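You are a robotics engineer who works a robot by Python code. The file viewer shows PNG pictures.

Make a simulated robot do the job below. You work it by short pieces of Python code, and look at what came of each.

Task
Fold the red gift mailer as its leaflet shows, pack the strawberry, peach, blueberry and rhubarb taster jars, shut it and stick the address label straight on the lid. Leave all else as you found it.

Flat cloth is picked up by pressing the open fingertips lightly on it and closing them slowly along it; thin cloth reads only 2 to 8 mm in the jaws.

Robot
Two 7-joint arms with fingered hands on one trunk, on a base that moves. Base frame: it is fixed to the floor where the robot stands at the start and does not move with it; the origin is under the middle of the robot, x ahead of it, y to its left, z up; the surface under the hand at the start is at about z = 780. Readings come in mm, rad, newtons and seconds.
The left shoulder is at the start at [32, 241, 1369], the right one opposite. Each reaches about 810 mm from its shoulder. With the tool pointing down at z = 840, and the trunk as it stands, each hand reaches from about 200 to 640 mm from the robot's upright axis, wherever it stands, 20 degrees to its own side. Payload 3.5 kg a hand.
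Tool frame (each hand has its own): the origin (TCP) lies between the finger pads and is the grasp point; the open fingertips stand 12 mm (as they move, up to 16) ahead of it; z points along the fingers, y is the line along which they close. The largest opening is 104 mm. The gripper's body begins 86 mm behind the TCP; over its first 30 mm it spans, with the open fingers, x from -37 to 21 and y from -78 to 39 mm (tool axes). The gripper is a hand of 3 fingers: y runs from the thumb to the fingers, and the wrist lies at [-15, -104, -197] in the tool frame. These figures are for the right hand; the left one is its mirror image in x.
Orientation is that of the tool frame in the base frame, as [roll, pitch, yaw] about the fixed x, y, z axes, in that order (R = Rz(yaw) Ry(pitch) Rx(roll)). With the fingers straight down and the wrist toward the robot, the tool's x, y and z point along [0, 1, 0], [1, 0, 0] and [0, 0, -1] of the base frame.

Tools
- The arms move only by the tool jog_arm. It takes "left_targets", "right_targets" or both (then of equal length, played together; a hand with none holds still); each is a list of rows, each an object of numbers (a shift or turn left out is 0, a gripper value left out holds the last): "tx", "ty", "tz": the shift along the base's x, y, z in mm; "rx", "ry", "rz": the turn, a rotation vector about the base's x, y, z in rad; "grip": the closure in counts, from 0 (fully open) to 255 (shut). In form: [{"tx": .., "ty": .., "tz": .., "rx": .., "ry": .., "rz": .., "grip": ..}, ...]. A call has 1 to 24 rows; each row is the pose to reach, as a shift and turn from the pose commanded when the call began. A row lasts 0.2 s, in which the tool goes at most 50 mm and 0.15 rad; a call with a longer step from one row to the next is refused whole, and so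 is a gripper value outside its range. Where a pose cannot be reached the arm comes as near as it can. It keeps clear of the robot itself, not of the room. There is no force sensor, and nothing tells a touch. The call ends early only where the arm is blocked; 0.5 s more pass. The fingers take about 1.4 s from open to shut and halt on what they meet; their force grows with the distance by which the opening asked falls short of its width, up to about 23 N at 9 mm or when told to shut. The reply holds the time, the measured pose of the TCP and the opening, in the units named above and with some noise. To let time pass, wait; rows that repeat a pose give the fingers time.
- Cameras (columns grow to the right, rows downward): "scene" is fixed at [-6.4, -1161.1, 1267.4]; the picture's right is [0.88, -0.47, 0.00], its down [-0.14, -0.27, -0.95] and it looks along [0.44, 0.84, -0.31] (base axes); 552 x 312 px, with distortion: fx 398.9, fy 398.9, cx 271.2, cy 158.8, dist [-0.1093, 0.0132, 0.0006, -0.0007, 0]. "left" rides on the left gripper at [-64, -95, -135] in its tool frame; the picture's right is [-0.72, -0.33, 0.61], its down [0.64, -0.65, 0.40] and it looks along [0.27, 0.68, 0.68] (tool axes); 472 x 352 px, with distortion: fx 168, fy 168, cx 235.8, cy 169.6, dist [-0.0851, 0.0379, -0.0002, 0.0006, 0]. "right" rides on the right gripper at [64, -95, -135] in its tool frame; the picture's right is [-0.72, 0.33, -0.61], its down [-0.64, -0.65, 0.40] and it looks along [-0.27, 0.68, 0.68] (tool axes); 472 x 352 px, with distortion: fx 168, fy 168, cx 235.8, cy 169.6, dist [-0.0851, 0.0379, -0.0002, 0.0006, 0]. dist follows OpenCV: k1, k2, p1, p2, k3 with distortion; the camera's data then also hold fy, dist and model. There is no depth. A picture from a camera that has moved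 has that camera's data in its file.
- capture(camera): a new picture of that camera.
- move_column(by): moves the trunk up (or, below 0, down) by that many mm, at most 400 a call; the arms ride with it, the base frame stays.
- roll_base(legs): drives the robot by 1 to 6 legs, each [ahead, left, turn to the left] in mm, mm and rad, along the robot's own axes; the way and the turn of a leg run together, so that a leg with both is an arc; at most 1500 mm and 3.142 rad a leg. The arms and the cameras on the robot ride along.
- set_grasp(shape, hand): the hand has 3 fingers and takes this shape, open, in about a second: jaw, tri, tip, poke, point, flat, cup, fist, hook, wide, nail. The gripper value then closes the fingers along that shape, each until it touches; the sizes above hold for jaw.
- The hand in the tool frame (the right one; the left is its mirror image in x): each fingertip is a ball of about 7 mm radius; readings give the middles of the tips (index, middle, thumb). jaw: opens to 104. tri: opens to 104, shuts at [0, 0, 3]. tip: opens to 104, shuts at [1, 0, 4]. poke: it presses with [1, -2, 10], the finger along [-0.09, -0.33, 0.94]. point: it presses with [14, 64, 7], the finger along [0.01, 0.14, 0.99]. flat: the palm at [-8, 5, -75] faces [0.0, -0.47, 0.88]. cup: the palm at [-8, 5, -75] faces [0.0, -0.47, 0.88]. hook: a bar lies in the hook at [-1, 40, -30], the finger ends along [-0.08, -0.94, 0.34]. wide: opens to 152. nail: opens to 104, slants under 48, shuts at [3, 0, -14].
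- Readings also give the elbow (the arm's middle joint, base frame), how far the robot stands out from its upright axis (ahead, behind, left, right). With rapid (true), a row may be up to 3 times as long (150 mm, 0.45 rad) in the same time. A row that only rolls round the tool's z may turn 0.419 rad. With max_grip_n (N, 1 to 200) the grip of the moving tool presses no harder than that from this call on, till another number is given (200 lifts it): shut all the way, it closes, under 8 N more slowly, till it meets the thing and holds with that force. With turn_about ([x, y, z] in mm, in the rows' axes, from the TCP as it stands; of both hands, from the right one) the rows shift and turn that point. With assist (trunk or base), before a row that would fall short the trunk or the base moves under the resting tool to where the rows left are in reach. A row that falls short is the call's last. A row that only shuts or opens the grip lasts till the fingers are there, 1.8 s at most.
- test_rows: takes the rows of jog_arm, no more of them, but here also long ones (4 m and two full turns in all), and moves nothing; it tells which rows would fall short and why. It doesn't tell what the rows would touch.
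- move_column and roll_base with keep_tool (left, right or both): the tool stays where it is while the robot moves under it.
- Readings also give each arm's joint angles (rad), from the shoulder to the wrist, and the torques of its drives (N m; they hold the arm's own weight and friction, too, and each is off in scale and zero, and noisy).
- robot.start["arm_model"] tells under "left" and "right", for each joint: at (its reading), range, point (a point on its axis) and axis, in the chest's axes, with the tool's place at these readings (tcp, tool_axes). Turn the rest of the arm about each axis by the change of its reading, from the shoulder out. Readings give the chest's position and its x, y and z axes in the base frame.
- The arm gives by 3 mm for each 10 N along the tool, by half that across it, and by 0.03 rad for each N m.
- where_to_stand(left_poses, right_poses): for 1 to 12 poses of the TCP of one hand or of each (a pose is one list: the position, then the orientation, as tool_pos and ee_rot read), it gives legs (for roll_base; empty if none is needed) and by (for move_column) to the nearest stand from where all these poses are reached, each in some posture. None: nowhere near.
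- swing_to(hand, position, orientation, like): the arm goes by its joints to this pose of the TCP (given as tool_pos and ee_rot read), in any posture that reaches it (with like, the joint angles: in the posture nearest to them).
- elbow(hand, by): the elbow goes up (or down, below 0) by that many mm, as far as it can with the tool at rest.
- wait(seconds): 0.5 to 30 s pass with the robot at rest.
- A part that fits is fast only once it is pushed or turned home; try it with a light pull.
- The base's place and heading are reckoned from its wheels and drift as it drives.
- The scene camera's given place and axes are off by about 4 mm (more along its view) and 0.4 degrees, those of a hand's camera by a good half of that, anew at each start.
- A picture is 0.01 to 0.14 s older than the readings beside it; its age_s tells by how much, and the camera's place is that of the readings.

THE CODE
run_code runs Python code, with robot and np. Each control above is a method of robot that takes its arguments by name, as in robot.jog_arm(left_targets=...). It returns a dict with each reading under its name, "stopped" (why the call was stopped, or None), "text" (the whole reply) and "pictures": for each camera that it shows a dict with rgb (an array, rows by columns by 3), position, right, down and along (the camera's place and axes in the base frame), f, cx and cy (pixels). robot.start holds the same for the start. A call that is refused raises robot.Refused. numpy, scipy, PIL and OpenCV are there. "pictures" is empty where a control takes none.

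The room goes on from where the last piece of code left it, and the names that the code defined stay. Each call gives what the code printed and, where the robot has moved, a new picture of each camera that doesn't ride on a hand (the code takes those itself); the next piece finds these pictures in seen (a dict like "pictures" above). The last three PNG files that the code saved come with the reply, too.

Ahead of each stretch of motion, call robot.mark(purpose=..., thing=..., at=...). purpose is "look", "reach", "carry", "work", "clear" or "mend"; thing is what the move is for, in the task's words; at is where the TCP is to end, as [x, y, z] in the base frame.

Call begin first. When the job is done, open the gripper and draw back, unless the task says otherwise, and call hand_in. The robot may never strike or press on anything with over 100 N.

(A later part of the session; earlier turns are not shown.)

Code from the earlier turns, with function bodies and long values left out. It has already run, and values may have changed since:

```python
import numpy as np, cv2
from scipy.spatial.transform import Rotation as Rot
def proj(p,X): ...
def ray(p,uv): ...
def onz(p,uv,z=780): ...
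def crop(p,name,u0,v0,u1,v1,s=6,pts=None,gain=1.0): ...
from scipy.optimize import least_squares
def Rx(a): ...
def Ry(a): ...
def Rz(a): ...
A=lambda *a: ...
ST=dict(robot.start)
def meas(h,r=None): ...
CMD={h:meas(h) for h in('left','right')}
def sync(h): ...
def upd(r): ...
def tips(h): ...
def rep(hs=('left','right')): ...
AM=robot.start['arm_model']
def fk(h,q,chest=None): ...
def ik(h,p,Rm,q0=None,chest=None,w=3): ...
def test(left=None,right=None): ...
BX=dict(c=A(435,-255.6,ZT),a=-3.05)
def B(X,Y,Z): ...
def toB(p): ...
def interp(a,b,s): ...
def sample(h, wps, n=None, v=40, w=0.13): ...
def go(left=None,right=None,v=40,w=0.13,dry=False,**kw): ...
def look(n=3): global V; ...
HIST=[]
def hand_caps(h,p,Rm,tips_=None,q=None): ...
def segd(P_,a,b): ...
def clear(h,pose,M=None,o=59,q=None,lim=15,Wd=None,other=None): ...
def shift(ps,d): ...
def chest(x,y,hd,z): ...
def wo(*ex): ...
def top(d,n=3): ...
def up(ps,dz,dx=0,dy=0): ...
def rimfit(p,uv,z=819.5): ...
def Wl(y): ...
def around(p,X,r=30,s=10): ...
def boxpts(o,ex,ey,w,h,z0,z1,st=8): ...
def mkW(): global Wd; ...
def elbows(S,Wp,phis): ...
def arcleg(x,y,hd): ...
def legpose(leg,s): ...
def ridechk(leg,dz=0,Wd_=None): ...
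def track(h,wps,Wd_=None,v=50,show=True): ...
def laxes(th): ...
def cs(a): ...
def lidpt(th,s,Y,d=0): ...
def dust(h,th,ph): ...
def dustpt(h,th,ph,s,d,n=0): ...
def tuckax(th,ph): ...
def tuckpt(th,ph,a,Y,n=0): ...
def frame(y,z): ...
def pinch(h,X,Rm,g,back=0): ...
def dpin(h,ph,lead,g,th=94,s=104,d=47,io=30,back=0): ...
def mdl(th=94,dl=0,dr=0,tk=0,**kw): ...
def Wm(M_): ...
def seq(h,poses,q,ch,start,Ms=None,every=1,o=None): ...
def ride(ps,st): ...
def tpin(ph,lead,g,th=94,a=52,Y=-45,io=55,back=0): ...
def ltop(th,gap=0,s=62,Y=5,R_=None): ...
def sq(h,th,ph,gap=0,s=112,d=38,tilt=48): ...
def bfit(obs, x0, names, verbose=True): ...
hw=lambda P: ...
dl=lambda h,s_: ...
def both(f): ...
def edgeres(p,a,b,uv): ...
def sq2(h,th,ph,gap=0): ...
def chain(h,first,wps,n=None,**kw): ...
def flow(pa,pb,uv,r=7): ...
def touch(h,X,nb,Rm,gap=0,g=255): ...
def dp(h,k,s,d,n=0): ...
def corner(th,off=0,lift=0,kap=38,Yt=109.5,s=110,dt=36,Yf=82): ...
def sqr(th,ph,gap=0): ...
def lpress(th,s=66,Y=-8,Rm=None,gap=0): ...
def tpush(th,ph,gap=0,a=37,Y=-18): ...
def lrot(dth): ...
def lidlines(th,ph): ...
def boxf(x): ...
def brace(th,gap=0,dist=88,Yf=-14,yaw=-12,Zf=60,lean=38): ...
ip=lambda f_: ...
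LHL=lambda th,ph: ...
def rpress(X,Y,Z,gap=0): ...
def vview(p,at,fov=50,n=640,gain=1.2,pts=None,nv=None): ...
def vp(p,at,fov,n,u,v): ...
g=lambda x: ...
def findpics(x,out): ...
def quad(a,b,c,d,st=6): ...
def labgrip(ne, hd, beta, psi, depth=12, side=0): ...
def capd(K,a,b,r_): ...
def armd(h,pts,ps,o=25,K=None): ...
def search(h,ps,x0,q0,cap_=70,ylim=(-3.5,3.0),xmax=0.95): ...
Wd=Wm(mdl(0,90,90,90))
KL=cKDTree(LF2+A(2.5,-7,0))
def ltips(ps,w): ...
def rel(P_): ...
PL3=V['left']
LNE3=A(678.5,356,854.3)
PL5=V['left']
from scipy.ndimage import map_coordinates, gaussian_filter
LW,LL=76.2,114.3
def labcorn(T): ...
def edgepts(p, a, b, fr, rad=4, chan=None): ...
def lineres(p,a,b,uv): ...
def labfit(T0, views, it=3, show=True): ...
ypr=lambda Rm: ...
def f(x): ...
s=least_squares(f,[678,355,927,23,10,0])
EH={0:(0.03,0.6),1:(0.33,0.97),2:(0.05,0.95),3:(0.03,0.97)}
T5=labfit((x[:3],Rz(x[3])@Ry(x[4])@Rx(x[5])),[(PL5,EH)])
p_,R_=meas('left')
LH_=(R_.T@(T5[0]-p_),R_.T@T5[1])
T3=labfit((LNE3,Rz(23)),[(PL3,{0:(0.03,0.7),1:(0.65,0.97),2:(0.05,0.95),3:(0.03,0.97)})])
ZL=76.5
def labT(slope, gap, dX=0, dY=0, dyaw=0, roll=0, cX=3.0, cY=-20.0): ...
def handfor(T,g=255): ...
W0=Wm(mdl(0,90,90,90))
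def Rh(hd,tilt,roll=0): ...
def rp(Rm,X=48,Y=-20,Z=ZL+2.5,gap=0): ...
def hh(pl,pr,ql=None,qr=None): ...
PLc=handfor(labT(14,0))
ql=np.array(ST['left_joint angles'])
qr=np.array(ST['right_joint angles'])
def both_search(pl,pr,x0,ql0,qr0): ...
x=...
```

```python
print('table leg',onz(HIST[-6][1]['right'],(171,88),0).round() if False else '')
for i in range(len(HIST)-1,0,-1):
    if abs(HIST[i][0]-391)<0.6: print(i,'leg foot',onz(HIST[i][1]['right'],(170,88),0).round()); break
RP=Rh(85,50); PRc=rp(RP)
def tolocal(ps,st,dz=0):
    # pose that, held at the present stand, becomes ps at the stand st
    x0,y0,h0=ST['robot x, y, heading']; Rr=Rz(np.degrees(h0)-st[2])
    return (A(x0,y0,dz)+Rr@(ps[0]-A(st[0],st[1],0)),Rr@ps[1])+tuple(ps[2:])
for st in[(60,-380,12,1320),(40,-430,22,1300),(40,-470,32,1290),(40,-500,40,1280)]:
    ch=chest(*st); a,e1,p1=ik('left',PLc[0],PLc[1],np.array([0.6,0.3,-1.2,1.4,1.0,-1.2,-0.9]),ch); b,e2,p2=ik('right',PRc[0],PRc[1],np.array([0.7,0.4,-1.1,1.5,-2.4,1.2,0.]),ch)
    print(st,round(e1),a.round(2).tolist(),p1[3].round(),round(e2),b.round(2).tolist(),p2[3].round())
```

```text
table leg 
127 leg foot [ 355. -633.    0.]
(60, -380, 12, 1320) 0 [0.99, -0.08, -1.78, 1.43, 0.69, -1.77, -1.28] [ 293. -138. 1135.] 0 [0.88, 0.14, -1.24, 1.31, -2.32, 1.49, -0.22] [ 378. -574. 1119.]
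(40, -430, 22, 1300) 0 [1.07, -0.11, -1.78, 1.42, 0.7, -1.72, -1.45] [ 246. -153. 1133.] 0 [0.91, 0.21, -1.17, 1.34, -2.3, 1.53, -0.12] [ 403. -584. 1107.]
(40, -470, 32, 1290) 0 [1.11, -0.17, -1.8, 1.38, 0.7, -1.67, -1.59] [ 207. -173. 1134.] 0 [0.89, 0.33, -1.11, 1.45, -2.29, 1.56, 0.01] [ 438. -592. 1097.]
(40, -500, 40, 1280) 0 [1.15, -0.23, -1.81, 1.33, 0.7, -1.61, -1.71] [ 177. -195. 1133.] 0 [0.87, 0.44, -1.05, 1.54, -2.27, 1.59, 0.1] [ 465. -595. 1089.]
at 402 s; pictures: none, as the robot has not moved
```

```python
STD=(40,-440,24,1300); dzc=ST['chest position'][2]-STD[3]
HLp=tolocal(up(PLc,40),STD,dzc); HRp=tolocal(shift(PRc,(10,-45,60)),STD,dzc)
print(HLp[0].round(),HRp[0].round(),CMD['right'][0].round())
l0=(CMD['left'][0],CMD['left'][1],255)
mid=lambda s:interp(l0,HLp,s)[1]
wl=[(A(697,352,1010),l0[1],255),(A(700,320,1085),mid(.06),255),(A(685,220,1120),mid(.2),255),(A(620,70,1125),mid(.42),255),(A(500,-80,1110),mid(.68),255),HLp]
wr=[HRp]
S_=sample('left',wl,v=45,w=0.13); n=len(S_); SR_=sample('right',wr,n); print(n)
q1=np.array(ST['left_joint angles']); q2=np.array(ST['right_joint angles'])
for a,b in zip(S_,SR_):
    q1,e,pts=ik('left',a[0],a[1],q1); q2,e2,pt2=ik('right',b[0],b[1],q2)
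    hd=min(capd(KL,x,y,r_) for n_,x,y,r_ in hand_caps('left',a[0],a[1],6))
    print(a[0].round(),round(e),q1.round(2).tolist(),round(min(armd('left',pts,a).values())),round(hd),pts[3].round(),round(e2),q2.round(1).tolist(),hh(a,b,q1,q2)[0])
go(left=wl,right=wr,v=45,dry=True)
```

```text
[ 268. -245. 1085.] [ 247. -347. 1094.] [ 205. -132. 1069.]
21
[693. 355. 971.] 0 [0.02, 1.48, -1.13, 1.57, 0.99, -0.83, -0.9] 67 68 [ 577.  346. 1407.] 0 [0.4, 0.5, -1.1, 2.2, -2.7, 1.5, 0.2] 522
[ 697.  350. 1014.] 0 [0.04, 1.61, -1.12, 1.7, 1.05, -0.85, -0.9] 96 64 [ 581.  349. 1447.] 0 [0.4, 0.5, -1.1, 2.2, -2.6, 1.5, 0.2] 536
[ 699.  333. 1054.] 0 [0.06, 1.72, -1.09, 1.83, 1.06, -0.9, -0.92] 123 68 [ 581.  349. 1480.] 0 [0.4, 0.5, -1.1, 2.2, -2.6, 1.5, 0.2] 537
[ 699.  311. 1088.] 0 [0.09, 1.79, -1.04, 1.94, 1.08, -0.97, -0.95] 148 80 [ 578.  349. 1504.] 0 [0.4, 0.5, -1.1, 2.1, -2.6, 1.5, 0.2] 527
[ 693.  270. 1102.] 0 [0.12, 1.76, -0.95, 2.02, 1.05, -1.11, -0.98] 153 76 [ 580.  348. 1497.] 0 [0.5, 0.5, -1.1, 2.1, -2.5, 1.5, 0.2] 495
[ 686.  230. 1117.] 0 [0.16, 1.7, -0.87, 2.08, 1.02, -1.26, -1.03] 161 79 [ 582.  346. 1481.] 0 [0.5, 0.5, -1.0, 2.1, -2.5, 1.5, 0.1] 465
[ 672.  190. 1121.] 0 [0.21, 1.58, -0.81, 2.13, 0.96, -1.43, -1.08] 163 74 [ 585.  340. 1449.] 0 [0.5, 0.5, -1.0, 2.1, -2.5, 1.6, 0.1] 428
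[ 655.  150. 1122.] 0 [0.28, 1.44, -0.8, 2.17, 0.89, -1.59, -1.13] 165 65 [ 586.  327. 1410.] 0 [0.5, 0.5, -1.0, 2.0, -2.5, 1.6, 0.1] 390
[ 637.  110. 1124.] 0 [0.36, 1.3, -0.82, 2.18, 0.82, -1.74, -1.2] 172 63 [ 585.  305. 1373.] 0 [0.6, 0.5, -1.0, 2.0, -2.4, 1.6, 0.1] 354
[ 620.   70. 1125.] 0 [0.45, 1.16, -0.86, 2.17, 0.75, -1.85, -1.27] 185 66 [ 581.  276. 1343.] 0 [0.6, 0.5, -1.0, 2.0, -2.4, 1.6, 0.1] 319
[ 593.   36. 1122.] 0 [0.51, 1.03, -0.92, 2.17, 0.68, -1.93, -1.31] 201 77 [ 573.  247. 1317.] 0 [0.6, 0.5, -1.0, 1.9, -2.4, 1.6, 0.0] 279
[ 566.    2. 1118.] 0 [0.6, 0.92, -1.02, 2.15, 0.64, -1.98, -1.34] 201 99 [ 566.  214. 1301.] 0 [0.6, 0.4, -1.0, 1.9, -2.4, 1.6, 0.0] 242
[ 539.  -32. 1115.] 0 [0.73, 0.83, -1.19, 2.11, 0.65, -1.98, -1.33] 200 132 [ 562.  176. 1300.] 0 [0.7, 0.4, -1.0, 1.8, -2.4, 1.6, 0.0] 207
[ 512.  -65. 1111.] 0 [0.81, 0.72, -1.29, 2.06, 0.64, -1.98, -1.35] 199 169 [ 551.  141. 1296.] 0 [0.7, 0.4, -1.0, 1.8, -2.3, 1.6, -0.0] 174
[ 480.  -94. 1108.] 0 [0.87, 0.61, -1.37, 2.01, 0.64, -1.98, -1.36] 200 205 [ 536.  108. 1293.] 0 [0.7, 0.4, -1.0, 1.8, -2.3, 1.7, -0.0] 142
[ 445. -119. 1104.] 0 [0.91, 0.49, -1.44, 1.95, 0.64, -1.98, -1.37] 204 241 [ 516.   78. 1290.] 0 [0.7, 0.4, -1.0, 1.7, -2.3, 1.7, -0.1] 114
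[ 409. -145. 1100.] 0 [0.92, 0.37, -1.47, 1.88, 0.62, -1.97, -1.4] 211 277 [ 492.   52. 1286.] 0 [0.8, 0.4, -1.0, 1.7, -2.3, 1.7, -0.1] 92
[ 374. -170. 1097.] 0 [0.94, 0.26, -1.5, 1.79, 0.61, -1.96, -1.45] 224 313 [ 465.   28. 1284.] 0 [0.8, 0.4, -1.0, 1.6, -2.3, 1.7, -0.1] 76
[ 339. -195. 1093.] 0 [0.95, 0.14, -1.53, 1.68, 0.6, -1.93, -1.5] 244 349 [ 437.    7. 1285.] 0 [0.8, 0.3, -1.0, 1.6, -2.3, 1.7, -0.1] 62
[ 303. -220. 1089.] 0 [0.97, 0.02, -1.56, 1.56, 0.6, -1.88, -1.57] 268 385 [ 406.  -11. 1288.] 0 [0.8, 0.3, -1.0, 1.5, -2.3, 1.7, -0.2] 48
[ 268. -245. 1085.] 0 [0.98, -0.1, -1.59, 1.42, 0.59, -1.82, -1.64] 297 418 [ 374.  -26. 1293.] 0 [0.9, 0.3, -1.0, 1.4, -2.3, 1.7, -0.2] 32
at 402 s; pictures: scene
```

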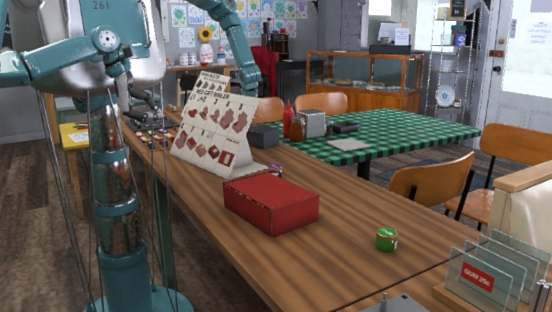

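```python
HRp=tolocal(shift(PRc,(20,-60,60)),STD,dzc)
wl=[(A(697,352,1010),l0[1],255),(A(705,320,1080),mid(.1),255),(A(715,220,1112),mid(.32),255),(A(665,60,1115),mid(.62),255),(A(520,-120,1100),mid(.9),255),HLp]
wr=[HRp]
S_=sample('left',wl,v=45,w=0.13); n=len(S_); SR_=sample('right',wr,n); print(n)
q1=np.array(ST['left_joint angles']); q2=np.array(ST['right_joint angles'])
for a,b in zip(S_,SR_):
    q1,e,pts=ik('left',a[0],a[1],q1); q2,e2,pt2=ik('right',b[0],b[1],q2)
    hd=min(capd(KL,x,y,r_) for n_,x,y,r_ in hand_caps('left',a[0],a[1],6))
    print(a[0].round(),round(e),q1.round(2).tolist(),round(min(armd('left',pts,a).values())),round(hd),pts[3].round(),round(e2),hh(a,b,q1,q2))
a=tolocal(PLc,STD,dzc); b=tolocal(PRc,STD,dzc); q1,e,pts=ik('left',a[0],a[1],q1); q2,e2,pt2=ik('right',b[0],b[1],q2); print(q1.round(2),q2.round(2),hh(a,b,q1,q2))
print(test(S_,SR_))
```

```text
22
[693. 355. 972.] 0 [0.02, 1.48, -1.12, 1.57, 0.99, -0.83, -0.9] 68 68 [ 577.  347. 1408.] 0 (522, 'wrist', 'midtip')
[ 698.  349. 1016.] 0 [0.04, 1.61, -1.12, 1.71, 1.04, -0.86, -0.9] 97 64 [ 581.  349. 1449.] 0 (536, 'wrist', 'thumb')
[ 702.  331. 1057.] 0 [0.06, 1.73, -1.09, 1.85, 1.03, -0.9, -0.94] 124 70 [ 580.  349. 1483.] 0 (537, 'wrist', 'thumbbase')
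[ 706.  306. 1085.] 0 [0.08, 1.78, -1.04, 1.95, 1.02, -0.95, -1.0] 144 78 [ 579.  349. 1501.] 0 (526, 'wrist', 'forearm')
[ 710.  272. 1095.] 0 [0.1, 1.76, -0.97, 2.0, 0.98, -1.04, -1.08] 149 78 [ 580.  348. 1497.] 0 (506, 'wrist', 'forearm')
[ 713.  238. 1106.] 0 [0.12, 1.73, -0.91, 2.03, 0.94, -1.12, -1.17] 155 80 [ 581.  347. 1489.] 0 (488, 'wrist', 'forearm')
[ 709.  201. 1112.] 0 [0.14, 1.67, -0.85, 2.07, 0.89, -1.22, -1.26] 156 77 [ 583.  345. 1472.] 0 (465, 'wrist', 'forearm')
[ 697.  161. 1113.] 0 [0.18, 1.57, -0.81, 2.11, 0.82, -1.35, -1.35] 154 70 [ 585.  339. 1443.] 0 (434, 'wrist', 'forearm')
[ 684.  121. 1114.] 0 [0.24, 1.46, -0.8, 2.13, 0.76, -1.46, -1.46] 154 65 [ 586.  329. 1412.] 0 (406, 'wrist', 'forearm')
[ 672.   81. 1115.] 0 [0.31, 1.34, -0.81, 2.14, 0.7, -1.55, -1.58] 157 58 [ 585.  314. 1383.] 0 (380, 'wrist', 'forearm')
[ 652.   44. 1114.] 0 [0.38, 1.23, -0.84, 2.15, 0.64, -1.63, -1.66] 165 58 [ 582.  294. 1355.] 0 (351, 'wrist', 'forearm')
[ 624.    9. 1111.] 0 [0.44, 1.11, -0.89, 2.15, 0.57, -1.71, -1.72] 178 75 [ 576.  269. 1328.] 0 (317, 'wrist', 'forearm')
[ 596.  -26. 1108.] 0 [0.5, 0.99, -0.95, 2.14, 0.52, -1.78, -1.78] 197 105 [ 568.  240. 1306.] 0 (284, 'wrist', 'forearm')
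[ 568.  -61. 1105.] 0 [0.56, 0.87, -1.01, 2.1, 0.47, -1.82, -1.83] 189 138 [ 557.  210. 1288.] 0 (252, 'wrist', 'forearm')
[ 540.  -96. 1102.] 0 [0.61, 0.76, -1.06, 2.06, 0.44, -1.84, -1.89] 178 173 [ 545.  179. 1276.] 0 (222, 'wrist', 'forearm')
[ 508. -126. 1099.] 0 [0.66, 0.65, -1.11, 2.0, 0.41, -1.87, -1.92] 172 206 [ 529.  149. 1265.] 0 (190, 'wrist', 'forearm')
[ 468. -146. 1097.] 0 [0.68, 0.53, -1.16, 1.96, 0.37, -1.92, -1.9] 169 241 [ 506.  121. 1253.] 0 (157, 'wrist', 'forearm')
[ 428. -166. 1095.] 0 [0.7, 0.4, -1.21, 1.89, 0.34, -1.96, -1.88] 175 276 [ 481.   93. 1245.] 0 (128, 'wrist', 'forearm')
[ 388. -185. 1092.] 0 [0.71, 0.27, -1.25, 1.81, 0.31, -1.97, -1.87] 190 311 [ 452.   67. 1240.] 0 (104, 'forearm', 'forearm')
[ 348. -205. 1090.] 0 [0.73, 0.15, -1.28, 1.7, 0.29, -1.98, -1.86] 212 347 [ 420.   44. 1239.] 0 (84, 'forearm', 'forearm')
[ 308. -225. 1088.] 0 [0.75, 0.02, -1.31, 1.57, 0.28, -1.96, -1.86] 241 382 [ 387.   23. 1242.] 0 (65, 'forearm', 'forearm')
[ 268. -245. 1085.] 0 [0.76, -0.12, -1.34, 1.42, 0.27, -1.92, -1.87] 276 418 [ 350.    4. 1250.] 0 (45, 'forearm', 'forearm')
[ 0.7 -0.1 -1.4  1.3  0.2 -1.8 -1.9] [ 0.8  0.2 -1.1  1.2 -2.4  1.5 -0.2] (0, 'wrist', 'forearm')
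every row is in reach
left fingertips at the last pose, as now bent (base frame): [[274.0, -242.0, 1080.0], [261.0, -252.0, 1077.0], [270.0, -248.0, 1088.0]]
right fingertips at the last pose, as now bent (base frame): [[236.0, -366.0, 1089.0], [236.0, -350.0, 1090.0], [235.0, -359.0, 1092.0]]
at 402 s; pictures: scene
```

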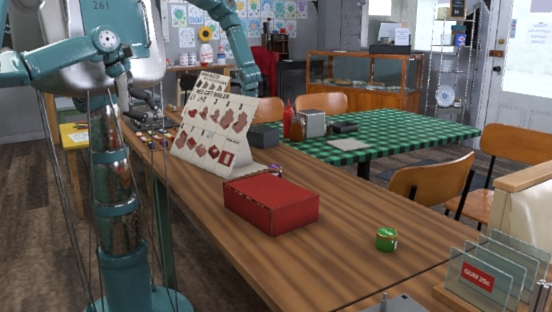

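```python
def segseg(a,b,c,d): return segd(a+(b-a)*np.linspace(0,1,12)[:,None],c,d)
def armarm(p1,p2): return min(segseg(p1[5],p1[6],p2[5],p2[3])-94,segseg(p1[5],p1[3],p2[5],p2[3])-98,segseg(p1[5],p1[3],p2[5],p2[6])-94)
def bs(pl,x0,ql0,qr0,o0,Y=-30):
    ll,lu=np.array(AM['left']['range']).T; rl,ru=np.array(AM['right']['range']).T
    def f(x):
        pr=rp(Rh(*x[18:]*57),48,Y)
        ch=chest(*x[14:18]*[100,100,57,100]); a,b,pts=fk('left',x[:7],ch); c,d,pt2=fk('right',x[7:14],ch)
        return np.r_[a-pl[0],300*Rot.from_matrix(b@pl[1].T).as_rotvec(),c-pr[0],300*Rot.from_matrix(d@pr[1].T).as_rotvec(),x[:7]-ql0,x[7:14]-qr0,0.2*(x[14:18]-x0),1.5*(x[18:]-o0),0.2*max(0,50-armarm(pts,pt2))]
    l=np.r_[ll+.35,rl+.35,-1,-4.2,-1.6,12.0,1,.8,-.7]; u=np.r_[lu-.35,ru-.35,0.85,3,1.6,15,2.6,1.3,.7]; l[3]=l[10]=0.8; l[1]=0
    s=least_squares(f,np.clip(np.r_[ql0,qr0,x0,o0],l+1e-3,u-1e-3),bounds=(l,u)); x=s.x; ch=chest(*x[14:18]*[100,100,57,100])
    p1,p2=fk('left',x[:7],ch)[2],fk('right',x[7:14],ch)[2]
    print(round(np.linalg.norm(s.fun[:12]),1),x[:7].round(2).tolist(),x[7:14].round(2).tolist(),(x[14:18]*[100,100,57,100]).round().tolist(),(x[18:]*57).round(),round(armarm(p1,p2)),p1[3].round(),p1[5].round(),p2[3].round(),p2[5].round())
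    return x
for ql0 in ([0.7,0.3,-1.3,1.3,0.6,-1.2,-1.4],[0.5,0.1,-0.9,1.3,0.0,-1.2,-2.0],[0.9,0.3,-1.7,1.3,0.9,-1.2,-1.0]):
    x=bs(PLc,np.array([0.7,-4,0.35,14]),np.array(ql0),np.array([0.6,0.6,-1.1,1.4,-2.3,1.0,0.0]),np.array([1.7,.95,0]))
```

```text
0.1 [0.88, 0.0, -1.83, 1.41, 0.59, -1.66, -1.31] [1.0, 0.07, -1.58, 0.99, -1.85, 1.16, -0.32] [85.0, -420.0, 14.0, 1369.0] [97. 46. 14.] 49 [ 278. -151. 1164.] [ 352. -402. 1062.] [ 415. -577. 1198.] [ 519. -342. 1088.]
0.1 [0.7, 0.0, -1.64, 1.3, 0.36, -1.66, -1.48] [0.99, 0.01, -1.65, 0.83, -1.75, 1.08, -0.38] [85.0, -420.0, 14.0, 1391.0] [96. 46. 16.] 49 [ 240. -162. 1154.] [ 352. -402. 1062.] [ 404. -560. 1219.] [ 520. -342. 1088.]
0.0 [1.07, 0.0, -1.96, 1.55, 0.78, -1.66, -1.15] [1.04, 0.1, -1.53, 1.12, -1.89, 1.24, -0.27] [85.0, -420.0, 13.0, 1340.0] [97. 46. 14.] 49 [ 319. -146. 1172.] [ 352. -402. 1062.] [ 425. -591. 1174.] [ 519. -342. 1088.]
at 402 s; pictures: none, as the robot has not moved
```

```python
STD=(82,-420,14,1365); dzc=ST['chest position'][2]-STD[3]
RP=Rh(97,47,14); PRc=rp(RP,48,-28)
HLp=tolocal(up(PLc,55),STD,dzc); HRp=tolocal(shift(PRc,(10,-60,70)),STD,dzc); print(HLp[0].round(),HRp[0].round(),top(clear('right',PRc,None,o=6,Wd=W0,lim=25),3))
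wl=[(A(697,352,1010),l0[1],255),(A(705,320,1080),mid(.08),255),(A(708,220,1112),mid(.27),255),(A(655,60,1115),mid(.52),255),(A(510,-100,1095),mid(.8),255),HLp]
wr=[HRp]
S_=sample('left',wl,v=45,w=0.13); n=len(S_); SR_=sample('right',wr,n); print(n)
q1=np.array(ST['left_joint angles']); q2=np.array(ST['right_joint angles'])
for a,b in zip(S_,SR_):
    q1,e,pts=ik('left',a[0],a[1],q1); q2,e2,pt2=ik('right',b[0],b[1],q2)
    hd=min(capd(KL,x,y,r_) for n_,x,y,r_ in hand_caps('left',a[0],a[1],6))
    print(a[0].round(),round(e),q1.round(2).tolist(),round(min(armd('left',pts,a).values())),round(hd),pts[3].round(),round(e2),hh(a,b,q1,q2))
a=tolocal(PLc,STD,dzc); b=tolocal(PRc,STD,dzc); q1,e,pts=ik('left',a[0],a[1],q1); q2,e2,pt2=ik('right',b[0],b[1],q2); print(q1.round(2),q2.round(2),hh(a,b,q1,q2))
print(test(S_+[a],SR_+[b]))
```

```text
[ 299. -172. 1035.] [ 274. -282. 1040.] {'idxtip/lid': 3, 'midtip/lid': 6, 'mid/lid': 6}
20
[693. 355. 972.] 0 [0.02, 1.48, -1.13, 1.57, 0.99, -0.83, -0.9] 68 68 [ 577.  347. 1408.] 0 (520, 'wrist', 'midtip')
[ 698.  350. 1015.] 0 [0.04, 1.61, -1.12, 1.7, 1.05, -0.85, -0.9] 96 64 [ 581.  349. 1448.] 0 (532, 'forearm', 'midtip')
[ 702.  332. 1055.] 0 [0.06, 1.71, -1.08, 1.83, 1.06, -0.9, -0.94] 124 70 [ 581.  349. 1480.] 0 (532, 'forearm', 'thumb')
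[ 705.  305. 1085.] 0 [0.09, 1.77, -1.03, 1.93, 1.06, -0.98, -0.99] 146 80 [ 579.  349. 1498.] 0 (522, 'wrist', 'forearm')
[ 707.  263. 1098.] 0 [0.12, 1.73, -0.94, 1.98, 1.02, -1.11, -1.06] 151 78 [ 581.  347. 1488.] 0 (494, 'wrist', 'forearm')
[ 708.  221. 1112.] 0 [0.16, 1.67, -0.86, 2.02, 0.99, -1.25, -1.16] 159 81 [ 583.  345. 1472.] 0 (468, 'wrist', 'forearm')
[ 694.  179. 1113.] 0 [0.22, 1.55, -0.81, 2.06, 0.92, -1.4, -1.21] 155 72 [ 586.  338. 1439.] 0 (432, 'wrist', 'forearm')
[ 681.  137. 1114.] 0 [0.29, 1.42, -0.8, 2.08, 0.85, -1.55, -1.29] 154 65 [ 586.  323. 1403.] 0 (396, 'wrist', 'forearm')
[ 667.   95. 1114.] 0 [0.38, 1.28, -0.82, 2.08, 0.78, -1.67, -1.37] 159 57 [ 585.  301. 1370.] 0 (362, 'wrist', 'forearm')
[ 650.   55. 1114.] 0 [0.46, 1.16, -0.86, 2.06, 0.72, -1.76, -1.44] 169 59 [ 581.  275. 1343.] 0 (327, 'wrist', 'forearm')
[ 621.   22. 1110.] 0 [0.52, 1.04, -0.92, 2.08, 0.65, -1.84, -1.47] 183 75 [ 574.  248. 1320.] 0 (286, 'wrist', 'forearm')
[ 592.  -10. 1106.] 0 [0.57, 0.93, -0.98, 2.07, 0.59, -1.9, -1.5] 200 95 [ 565.  219. 1300.] 0 (247, 'wrist', 'forearm')
[ 562.  -43. 1102.] 0 [0.61, 0.81, -1.04, 2.04, 0.55, -1.94, -1.53] 185 126 [ 552.  189. 1284.] 0 (209, 'wrist', 'forearm')
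[ 533.  -75. 1098.] 0 [0.66, 0.7, -1.1, 1.99, 0.51, -1.96, -1.57] 176 163 [ 538.  158. 1272.] 0 (173, 'wrist', 'forearm')
[ 501. -103. 1092.] 0 [0.69, 0.59, -1.16, 1.94, 0.47, -1.97, -1.6] 173 197 [ 520.  131. 1263.] 0 (139, 'wrist', 'forearm')
[ 460. -117. 1081.] 0 [0.72, 0.49, -1.26, 1.9, 0.46, -1.98, -1.56] 174 222 [ 503.  108. 1256.] 0 (111, 'wrist', 'forearm')
[ 420. -131. 1070.] 0 [0.73, 0.39, -1.33, 1.85, 0.43, -1.98, -1.54] 179 248 [ 480.   86. 1248.] 0 (92, 'forearm', 'forearm')
[ 380. -144. 1058.] 0 [0.73, 0.28, -1.39, 1.77, 0.4, -1.97, -1.54] 189 275 [ 452.   68. 1240.] 0 (80, 'forearm', 'forearm')
[ 340. -158. 1047.] 0 [0.72, 0.16, -1.44, 1.68, 0.37, -1.95, -1.54] 207 303 [ 422.   51. 1235.] 0 (72, 'forearm', 'forearm')
[ 299. -172. 1035.] 0 [0.71, 0.05, -1.48, 1.56, 0.35, -1.92, -1.56] 230 331 [ 389.   36. 1232.] 0 (60, 'wrist', 'forearm')
[ 0.7  0.  -1.5  1.4  0.3 -1.8 -1.6] [ 0.8 -0.  -1.1  0.9 -2.2  1.4 -0.5] (10, 'wrist', 'forearm')
every row is in reach
left fingertips at the last pose, as now bent (base frame): [[304.0, -168.0, 975.0], [294.0, -180.0, 972.0], [301.0, -175.0, 983.0]]
right fingertips at the last pose, as now bent (base frame): [[328.0, -255.0, 964.0], [325.0, -240.0, 968.0], [326.0, -249.0, 969.0]]
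at 402 s; pictures: scene
```

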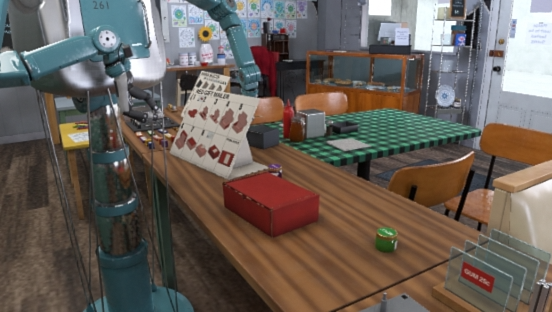

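```python
wl=[(A(697,352,1010),l0[1],255),(A(705,320,1080),mid(.08),255),(A(710,220,1110),mid(.28),255),(A(665,55,1110),mid(.54),255),(A(520,-110,1070),mid(.82),255),HLp]
go(left=wl,right=[HRp],v=42)
print(np.round(ST['left_fingertips'],1))
look(4); PL6=V['left']
inhand=lambda:(meas('left')[0]+meas('left')[1]@LH_[0],meas('left')[1]@LH_[1])
crop(PL6,'l.png',170,120,370,320,6,pts=labcorn(inhand()),gain=1.2)
crop(V['right'],'r.png',0,0,472,352,3,pts=labcorn(inhand()),gain=1.1)
leg=arcleg(*STD[:3]); ridechk(leg,0,Wd)
```

```text
t 407.1 stopped None
left [ 296.6 -172.5 1031.4] err [-2.6 -0.5 -4. ] [ 0.2 -0.   0.1] w 0.1 q [0.63, 0.03, -1.4, 1.54, 0.24, -1.93, -1.64] tq [8.06, -3.34, 3.37, 3.34, -0.29, -0.17, -0.11] elb [375.6, 45.1, 1221.9]
   tips [[298.6, -170.1, 1028.6], [290.7, -180.2, 1025.5], [297.9, -177.1, 1035.1]]
right [ 275.5 -282.  1038.8] err [ 1.5 -0.1 -1.4] [-0.2  0.1  0. ] w 0.2 q [0.84, 0.22, -1.07, 1.28, -2.15, 1.58, -0.4] tq [12.7, -0.9, 4.17, 3.37, 0.2, -0.09, 0.02] elb [-41.0, -231.1, 1269.6]
   tips [[277.4, -286.5, 1033.6], [275.4, -271.7, 1038.2], [276.0, -280.2, 1038.5]]
[[-2.1  3.3  1.5]
 [10.9  1.4  2.9]
 [ 0.9 -5.8  1.5]]
86 121 -62 [([297.0, -172.0, 1031.0], {'upper/leaflet': 230}), ([276.0, -282.0, 1039.0], {'fore/F': 381})]
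45 60 -52 [([302.0, -194.0, 1031.0], {'upper/leaflet': 258}), ([299.0, -306.0, 1039.0], {'fore/F': 373})]
16 -6 -43 [([311.0, -215.0, 1031.0], {'upper/leaflet': 285}), ([326.0, -326.0, 1039.0], {'fore/F': 365})]
-3 -76 -33 [([323.0, -234.0, 1031.0], {'upper/leaflet': 312}), ([356.0, -341.0, 1039.0], {'fore/SR': 357})]
-9 -149 -24 [([338.0, -251.0, 1031.0], {'fore/F': 330}), ([388.0, -350.0, 1039.0], {'fore/SR': 353})]
-4 -221 -14 [([355.0, -265.0, 1031.0], {'fore/SL': 329}), ([422.0, -355.0, 1039.0], {'fore/SR': 353})]
14 -292 -5 [([375.0, -276.0, 1031.0], {'fore/F': 325}), ([455.0, -354.0, 1039.0], {'fore/SR': 354})]
43 -359 5 [([396.0, -284.0, 1031.0], {'fore/F': 316}), ([488.0, -347.0, 1039.0], {'fore/SR': 354})]
82 -420 14 [([418.0, -288.0, 1031.0], {'fore/F': 310}), ([519.0, -335.0, 1039.0], {'fore/SR': 353})]
at 407 s; pictures: scene, l.png, r.png
```

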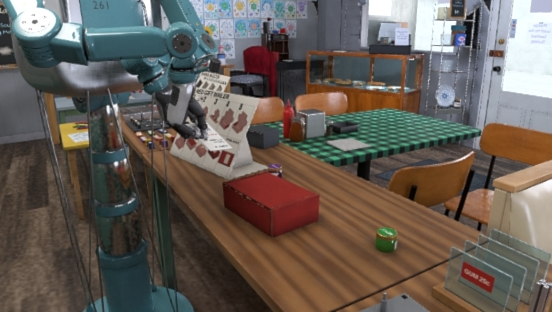

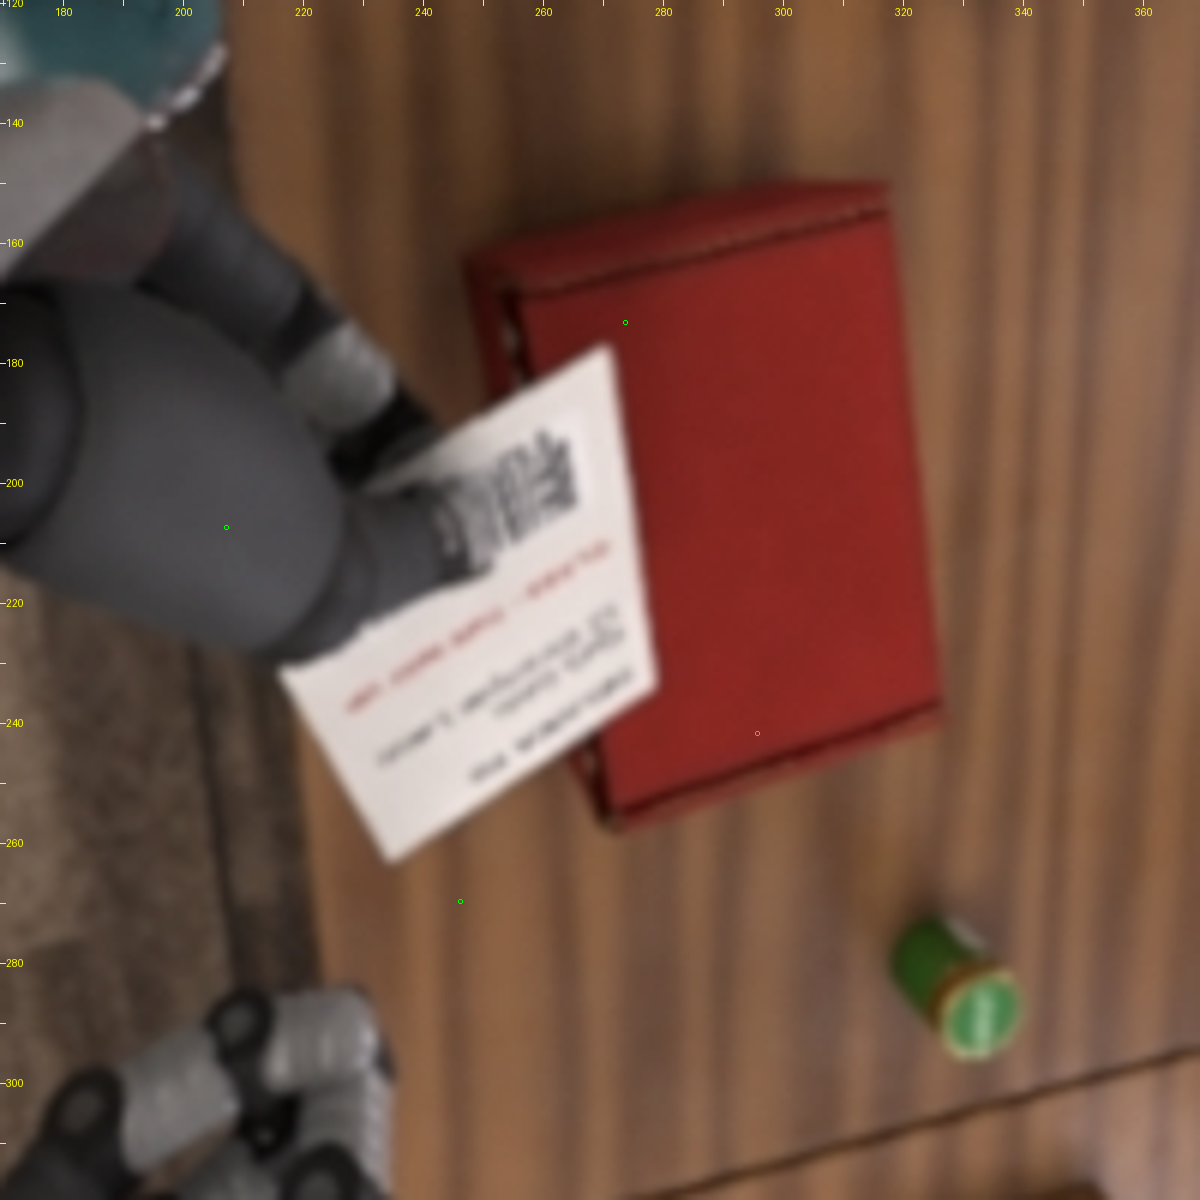

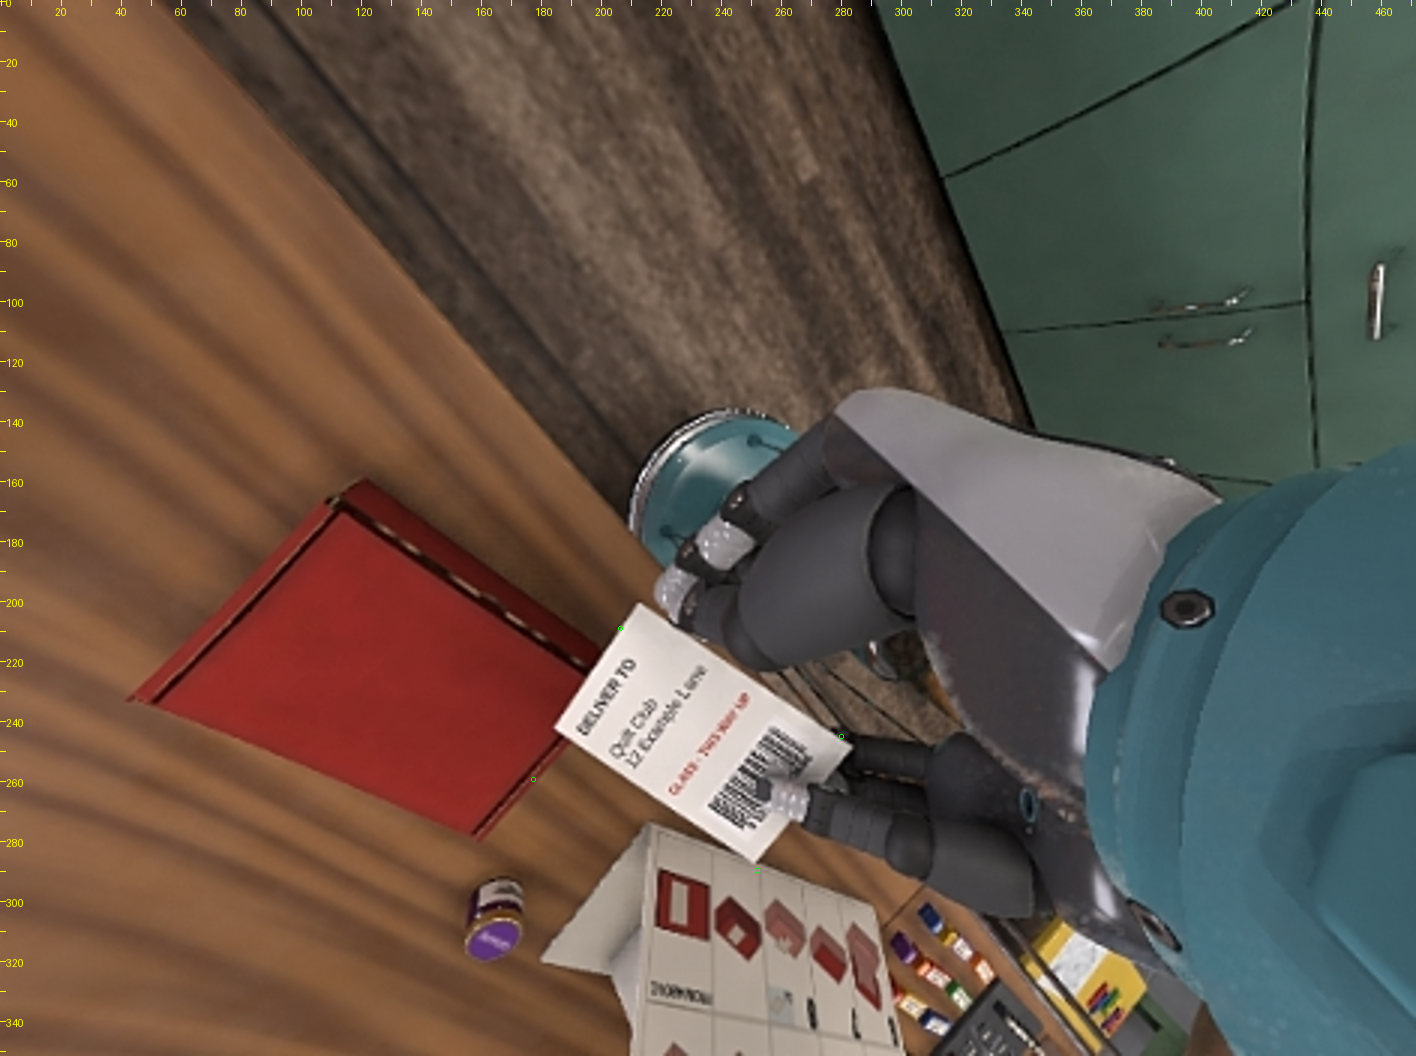

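```python
def labpnp(T0,obs):
    mk=lambda x:(T0[0]+x[:3],T0[1]@Rot.from_rotvec(np.radians(x[3:])).as_matrix())
    f=lambda x:np.concatenate([proj(p,labcorn(mk(x))[[i]])[0]-uv for p,i,uv in obs]+[0.01*x])
    s=least_squares(f,np.zeros(6)); print('res',s.fun[:-6].round(1)); return mk(s.x)
Tq=labpnp(inhand(),[(PL6,0,(271,176)),(PL6,2,(234,263.5)),(PL6,3,(279,233.5)),(V['right'],0,(251,287.5)),(V['right'],1,(284,248)),(V['right'],2,(212.5,200)),(V['right'],3,(183.5,242))])
print(Tq[0].round(1),ypr(Tq[1]))
ER={0:(0.03,0.3),1:(0.15,0.8),2:(0.05,0.95),3:(0.3,0.97)}
EH={0:(0.03,0.5),1:(0.45,0.97),2:(0.05,0.95),3:(0.03,0.97)}
for views in ([(PL6,EH)],[(V['right'],ER)],[(PL6,EH),(V['right'],ER)]):
    T6=labfit(Tq,views); print(T6[0].round(1),ypr(T6[1]))
T6=labfit(Tq,[(PL6,EH)])
p_,R_=meas('left'); LHold=LH_; LH_=(R_.T@(T6[0]-p_),R_.T@T6[1]); print(LH_[0].round(1),'change',ypr(LHold[1].T@LH_[1])); print([(T6[1].T@(t-T6[0])).round(1) for t in tips('left')]); print('label normal in the tool',LH_[1][:,2].round(2))
```

```text
res [ 0.7  0.   1.1 -0.2  0.6  0.2  0.2 -0.7  0.2 -0.1  0.5 -0.5  0.8 -0.4]
[ 293.1 -160.6 1036.2] [-72.1  25.9  -9.1]
rms 0.09 [(0, 14), (1, 14), (2, 14), (3, 14)] sd [0.3 0.2 0.6 0.3 0.2 0.2]
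[ 292.6 -161.3 1036.3] [-72.2  26.3  -9.5]
rms 0.06 [(0, 14), (1, 14), (2, 14), (3, 14)] sd [0.2 0.4 0.5 0.5 0.6 0.3]
[ 293.8 -160.4 1036.5] [-71.9  26.   -9.2]
rms 0.34 [(0, 14), (1, 14), (2, 14), (3, 14), (0, 14), (1, 14), (2, 14), (3, 14)] sd [0.2 0.1 0.2 0.3 0.1 0.2]
[ 293.5 -160.8 1037.3] [-72.6  26.4 -10.8]
rms 0.09 [(0, 14), (1, 14), (2, 14), (3, 14)] sd [0.3 0.2 0.6 0.3 0.2 0.2]
[ -5.8   3.  -11.1] change [-4.6 12.2 -8.4]
[array([12.5,  3.3, -1.8]), array([20.4, -7.2, -3.2]), array([15.5, -0.8,  6.3])]
label normal in the tool [-0.2 -1.  -0.1]
at 407 s; pictures: none, as the robot has not moved
```

```python
r=robot.roll_base(legs=[leg]); upd(r); sync('left'); sync('right'); print(r['stopped'],ST['chest position'],ST['robot x, y, heading']); rep(['left','right'])
print(np.round(ST['left_fingertips'],1))
look(4); V7=V
LIDC=lambda:[B(X,Y,ZL) for X,Y in[(-70,104.5),(-70,-104.5),(80,-104.5),(80,104.5)]]
crop(V['left'],'l.png',150,100,400,352,5,pts=np.r_[labcorn(inhand()),LIDC()],gain=1.2)
crop(V['right'],'r.png',100,100,350,352,5,pts=np.r_[labcorn(inhand()),LIDC()],gain=1.1)
```

```text
None [85.7, -415.8, 1462.1] [78.3, -414.1, 0.246]
t 411.4 stopped None
left [ 420.6 -286.5 1032.1] err [0. 0. 0.] [0. 0. 0.] w 0.1 q [0.64, 0.03, -1.4, 1.54, 0.24, -1.93, -1.64] tq [8.06, -3.87, 3.26, 3.2, -0.29, -0.2, -0.11] elb [227.3, -155.2, 1219.2]
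   tips [[417.0, -280.2, 1029.1], [427.4, -295.7, 1024.8], [425.4, -286.3, 1035.8]]
right [ 522.4 -334.6 1039.6] err [0. 0. 0.] [0. 0. 0.] w 0.2 q [0.84, 0.22, -1.07, 1.28, -2.15, 1.58, -0.4] tq [12.32, -1.33, 3.84, 3.6, 0.13, -0.04, 0.05] elb [394.6, -630.8, 1267.5]
   tips [[527.3, -333.8, 1034.4], [512.4, -332.1, 1039.0], [520.8, -333.7, 1039.3]]
[[-6.   4.4  2.4]
 [13.   2.1  3.3]
 [ 0.9 -5.8  1.5]]
at 411 s; pictures: scene, l.png, r.png
```

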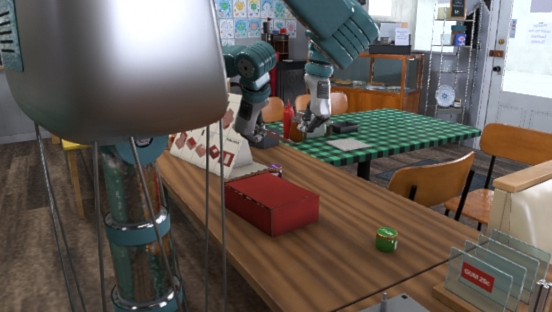

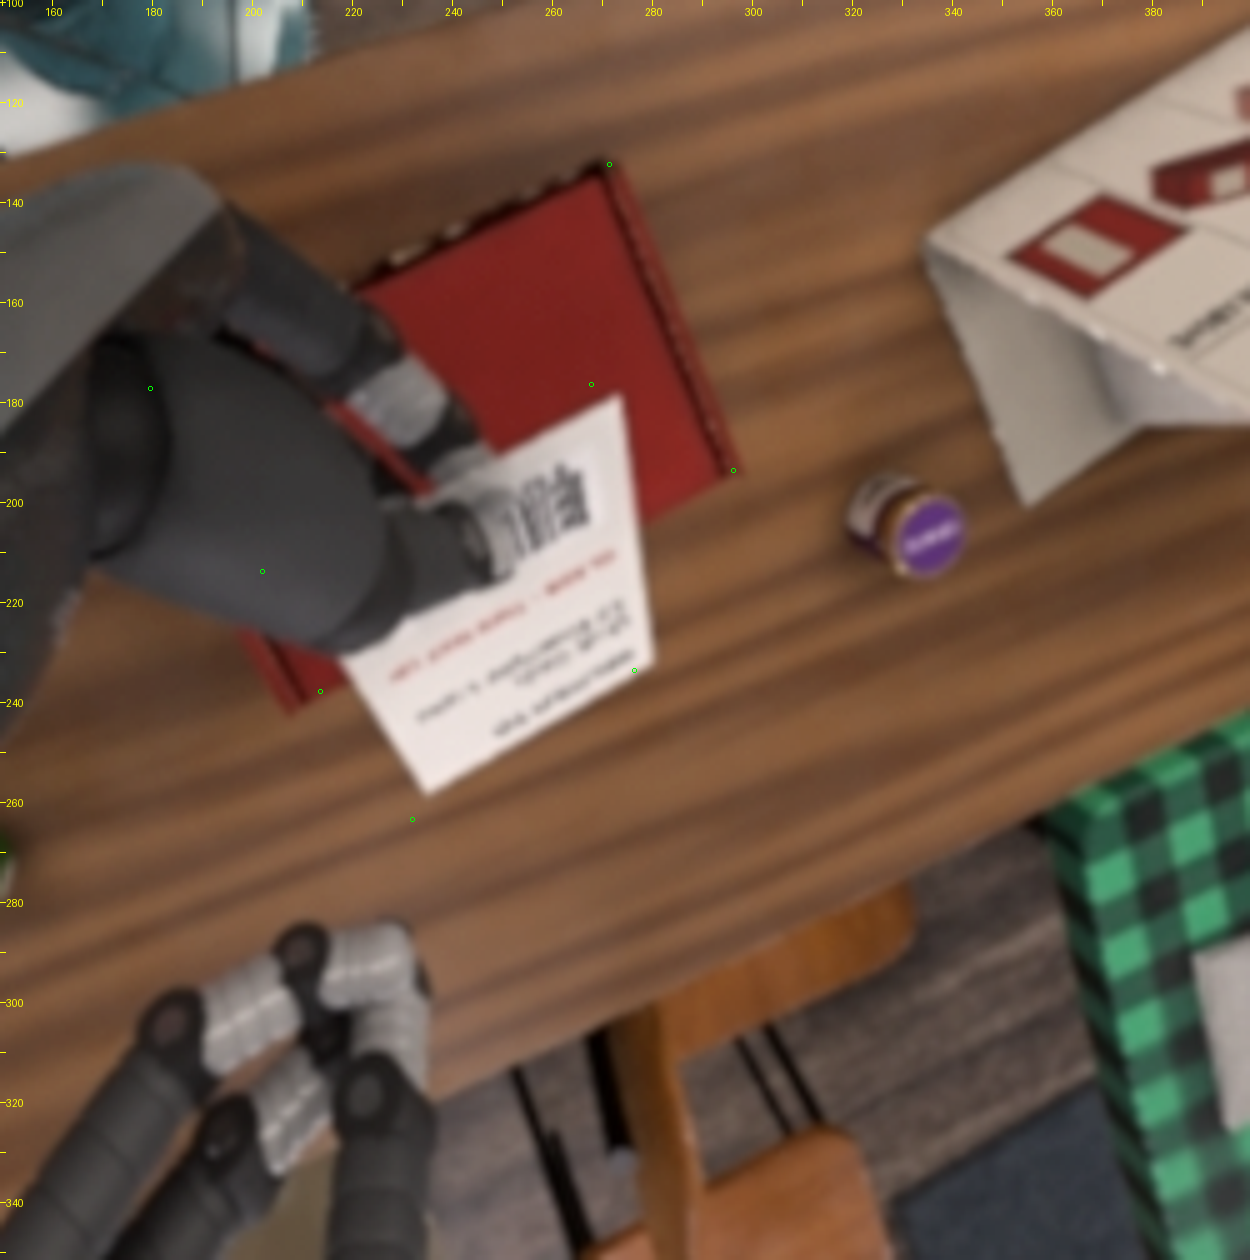

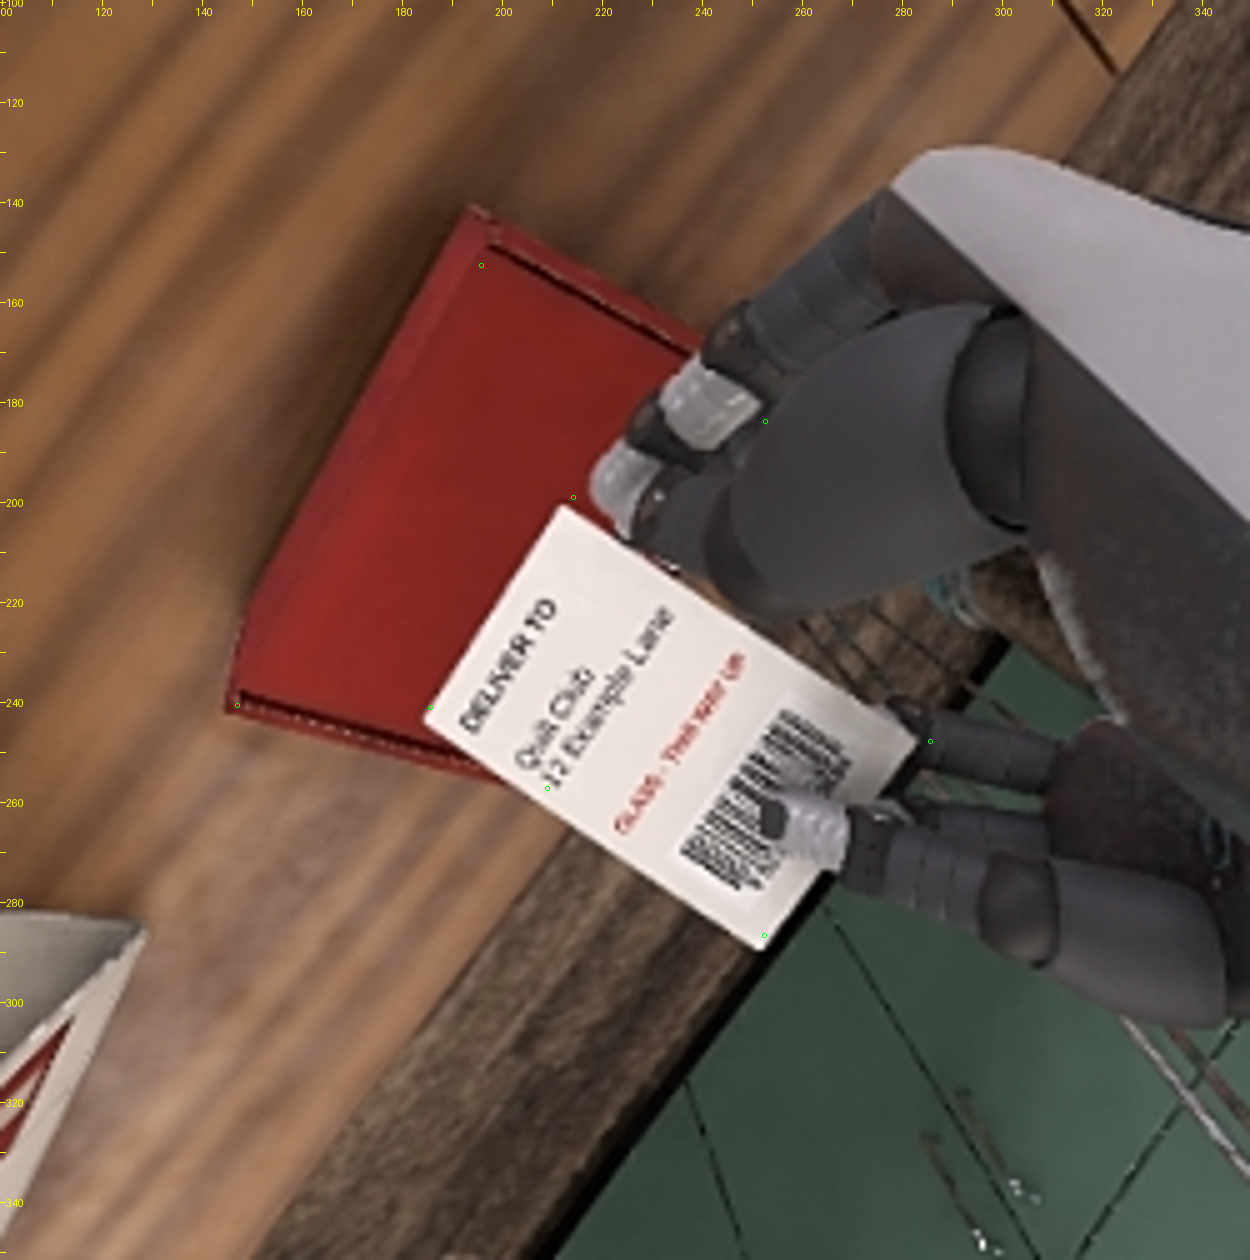

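```python
def lidfit(obs,z=True):
    loc={'FL':(-70,104.5),'FR':(-70,-104.5),'BR':(80,-104.5),'BL':(80,104.5)}
    def f(x): return np.concatenate([proj(p,(A(x[0],x[1],x[2])+Rz(x[3])@A(*loc[k],0))[None])[0]-uv for p,k,uv in obs]+[[0.1*(x[2]-857)]])
    s=least_squares(f,[451,-256,857,8.4]); print(s.x.round(1),s.fun.round(1)); return s.x
oL=[(V['left'],'FL',(267,135)),(V['left'],'BL',(293,194.5)),(V['left'],'BR',(210.5,239.3))]; oR=[(V['right'],'BR',(197,149.7)),(V['right'],'BL',(147.7,237))]
lidfit(oL); lidfit(oR); x=lidfit(oL+oR)
BX['c']=A(x[0],x[1],780.5); BX['a']=x[3]
Tq=labpnp(inhand(),[(V['left'],0,(273.7,178)),(V['left'],2,(234.5,259)),(V['left'],3,(280.5,232)),(V['right'],0,(251.5,290)),(V['right'],1,(283,248)),(V['right'],2,(211.5,200)),(V['right'],3,(183.5,243.3))])
def relab(Tq,show=True):
    global LH_
    Tl=labfit(Tq,[(V['left'],EH)],show=show); Tr=labfit(Tq,[(V['right'],ER)],show=show); print('L',toB(Tl[0]).round(1),ypr(Rz(-BX['a'])@Tl[1]),'R',toB(Tr[0]).round(1),ypr(Rz(-BX['a'])@Tr[1]))
    p_,R_=meas('left'); old=LH_; LH_=(R_.T@(Tl[0]-p_),R_.T@Tl[1]); print(LH_[0].round(1),'change',ypr(old[1].T@LH_[1]),[(Tl[1].T@(t-Tl[0])).round(1).tolist() for t in tips('left')]); return Tl,Tr
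relab(Tq)
W0=Wm(mdl(0,90,90,90))
for sl in (14,17,19,21,23):
    ps=handfor(labT(sl,0)); print(sl,toB(ps[0]).round(1),'heading',np.degrees(np.arctan2(ps[1][1,2],ps[1][0,2])).round(),'tilt',np.degrees(-np.arcsin(ps[1][2,2])).round(),top(clear('left',ps,None,o=5,Wd=W0,lim=25),3),top(clear('left',ps,None,o=11,Wd=W0,lim=25),3))
```

```text
[ 453.8 -264.4  853.6    8.9] [ 0.1 -0.5 -0.4  0.4  0.3  0.1 -0.3]
[ 453.4 -261.7  854.4    8. ] [ 0.  -0.1 -0.   0.1 -0.3]
[ 453.5 -263.5  854.1    8.6] [ 0.8 -0.6 -0.1  0.5  0.4 -0.1 -0.2 -0.7  0.8 -0.2 -0.3]
res [-0.8  0.2 -0.2 -0.1 -0.8  0.2 -0.6  0.5 -0.2  0.2 -0.1  0.4 -0.3  0.6]
rms 0.06 [(0, 14), (1, 14), (2, 14), (3, 14)] sd [0.2 0.3 0.6 0.3 0.2 0.2]
rms 0.05 [(0, 14), (1, 14), (2, 14), (3, 14)] sd [0.3 0.2 0.5 0.6 0.7 0.3]
L [-45.3 -13.6 257.6] [-3.8 28.7 -4.5] R [-46.2 -15.2 257.3] [-3.5 28.8 -4.7]
[-8.5  0.8 -8.1] change [1.5 2.1 4.5] [[10.0, 3.3, -4.5], [20.0, -13.0, -5.3], [13.7, -4.2, 4.5]]
14 [-40.1 -23.5 100.5] heading 39.0 tilt 15.0 {'midprox/F': -6, 'mid/F': -4, 'midprox/lid': -4} {'midprox/F': -9, 'mid/F': -8, 'mid/lid': -7}
17 [-38.7 -23.5 105.7] heading 39.0 tilt 18.0 {'midprox/F': 1, 'midprox/lid': 2, 'midprox/tuck': 2} {'midprox/F': -3, 'mid/F': -1, 'mid/lid': 0}
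19 [-37.6 -23.5 109.1] heading 40.0 tilt 20.0 {'midprox/F': 6, 'midprox/lid': 7, 'midprox/tuck': 7} {'midprox/F': 2, 'mid/F': 4, 'mid/lid': 4}
21 [-36.4 -23.5 112.5] heading 40.0 tilt 21.0 {'midprox/F': 11, 'midprox/lid': 11, 'midprox/tuck': 11} {'midprox/F': 7, 'mid/F': 8, 'midprox/lid': 8}
23 [-35.1 -23.5 115.9] heading 40.0 tilt 23.0 {'midprox/F': 15, 'midprox/lid': 16, 'midprox/tuck': 16} {'midprox/F': 12, 'mid/F': 13, 'mid/lid': 13}
at 411 s; pictures: none, as the robot has not moved
```

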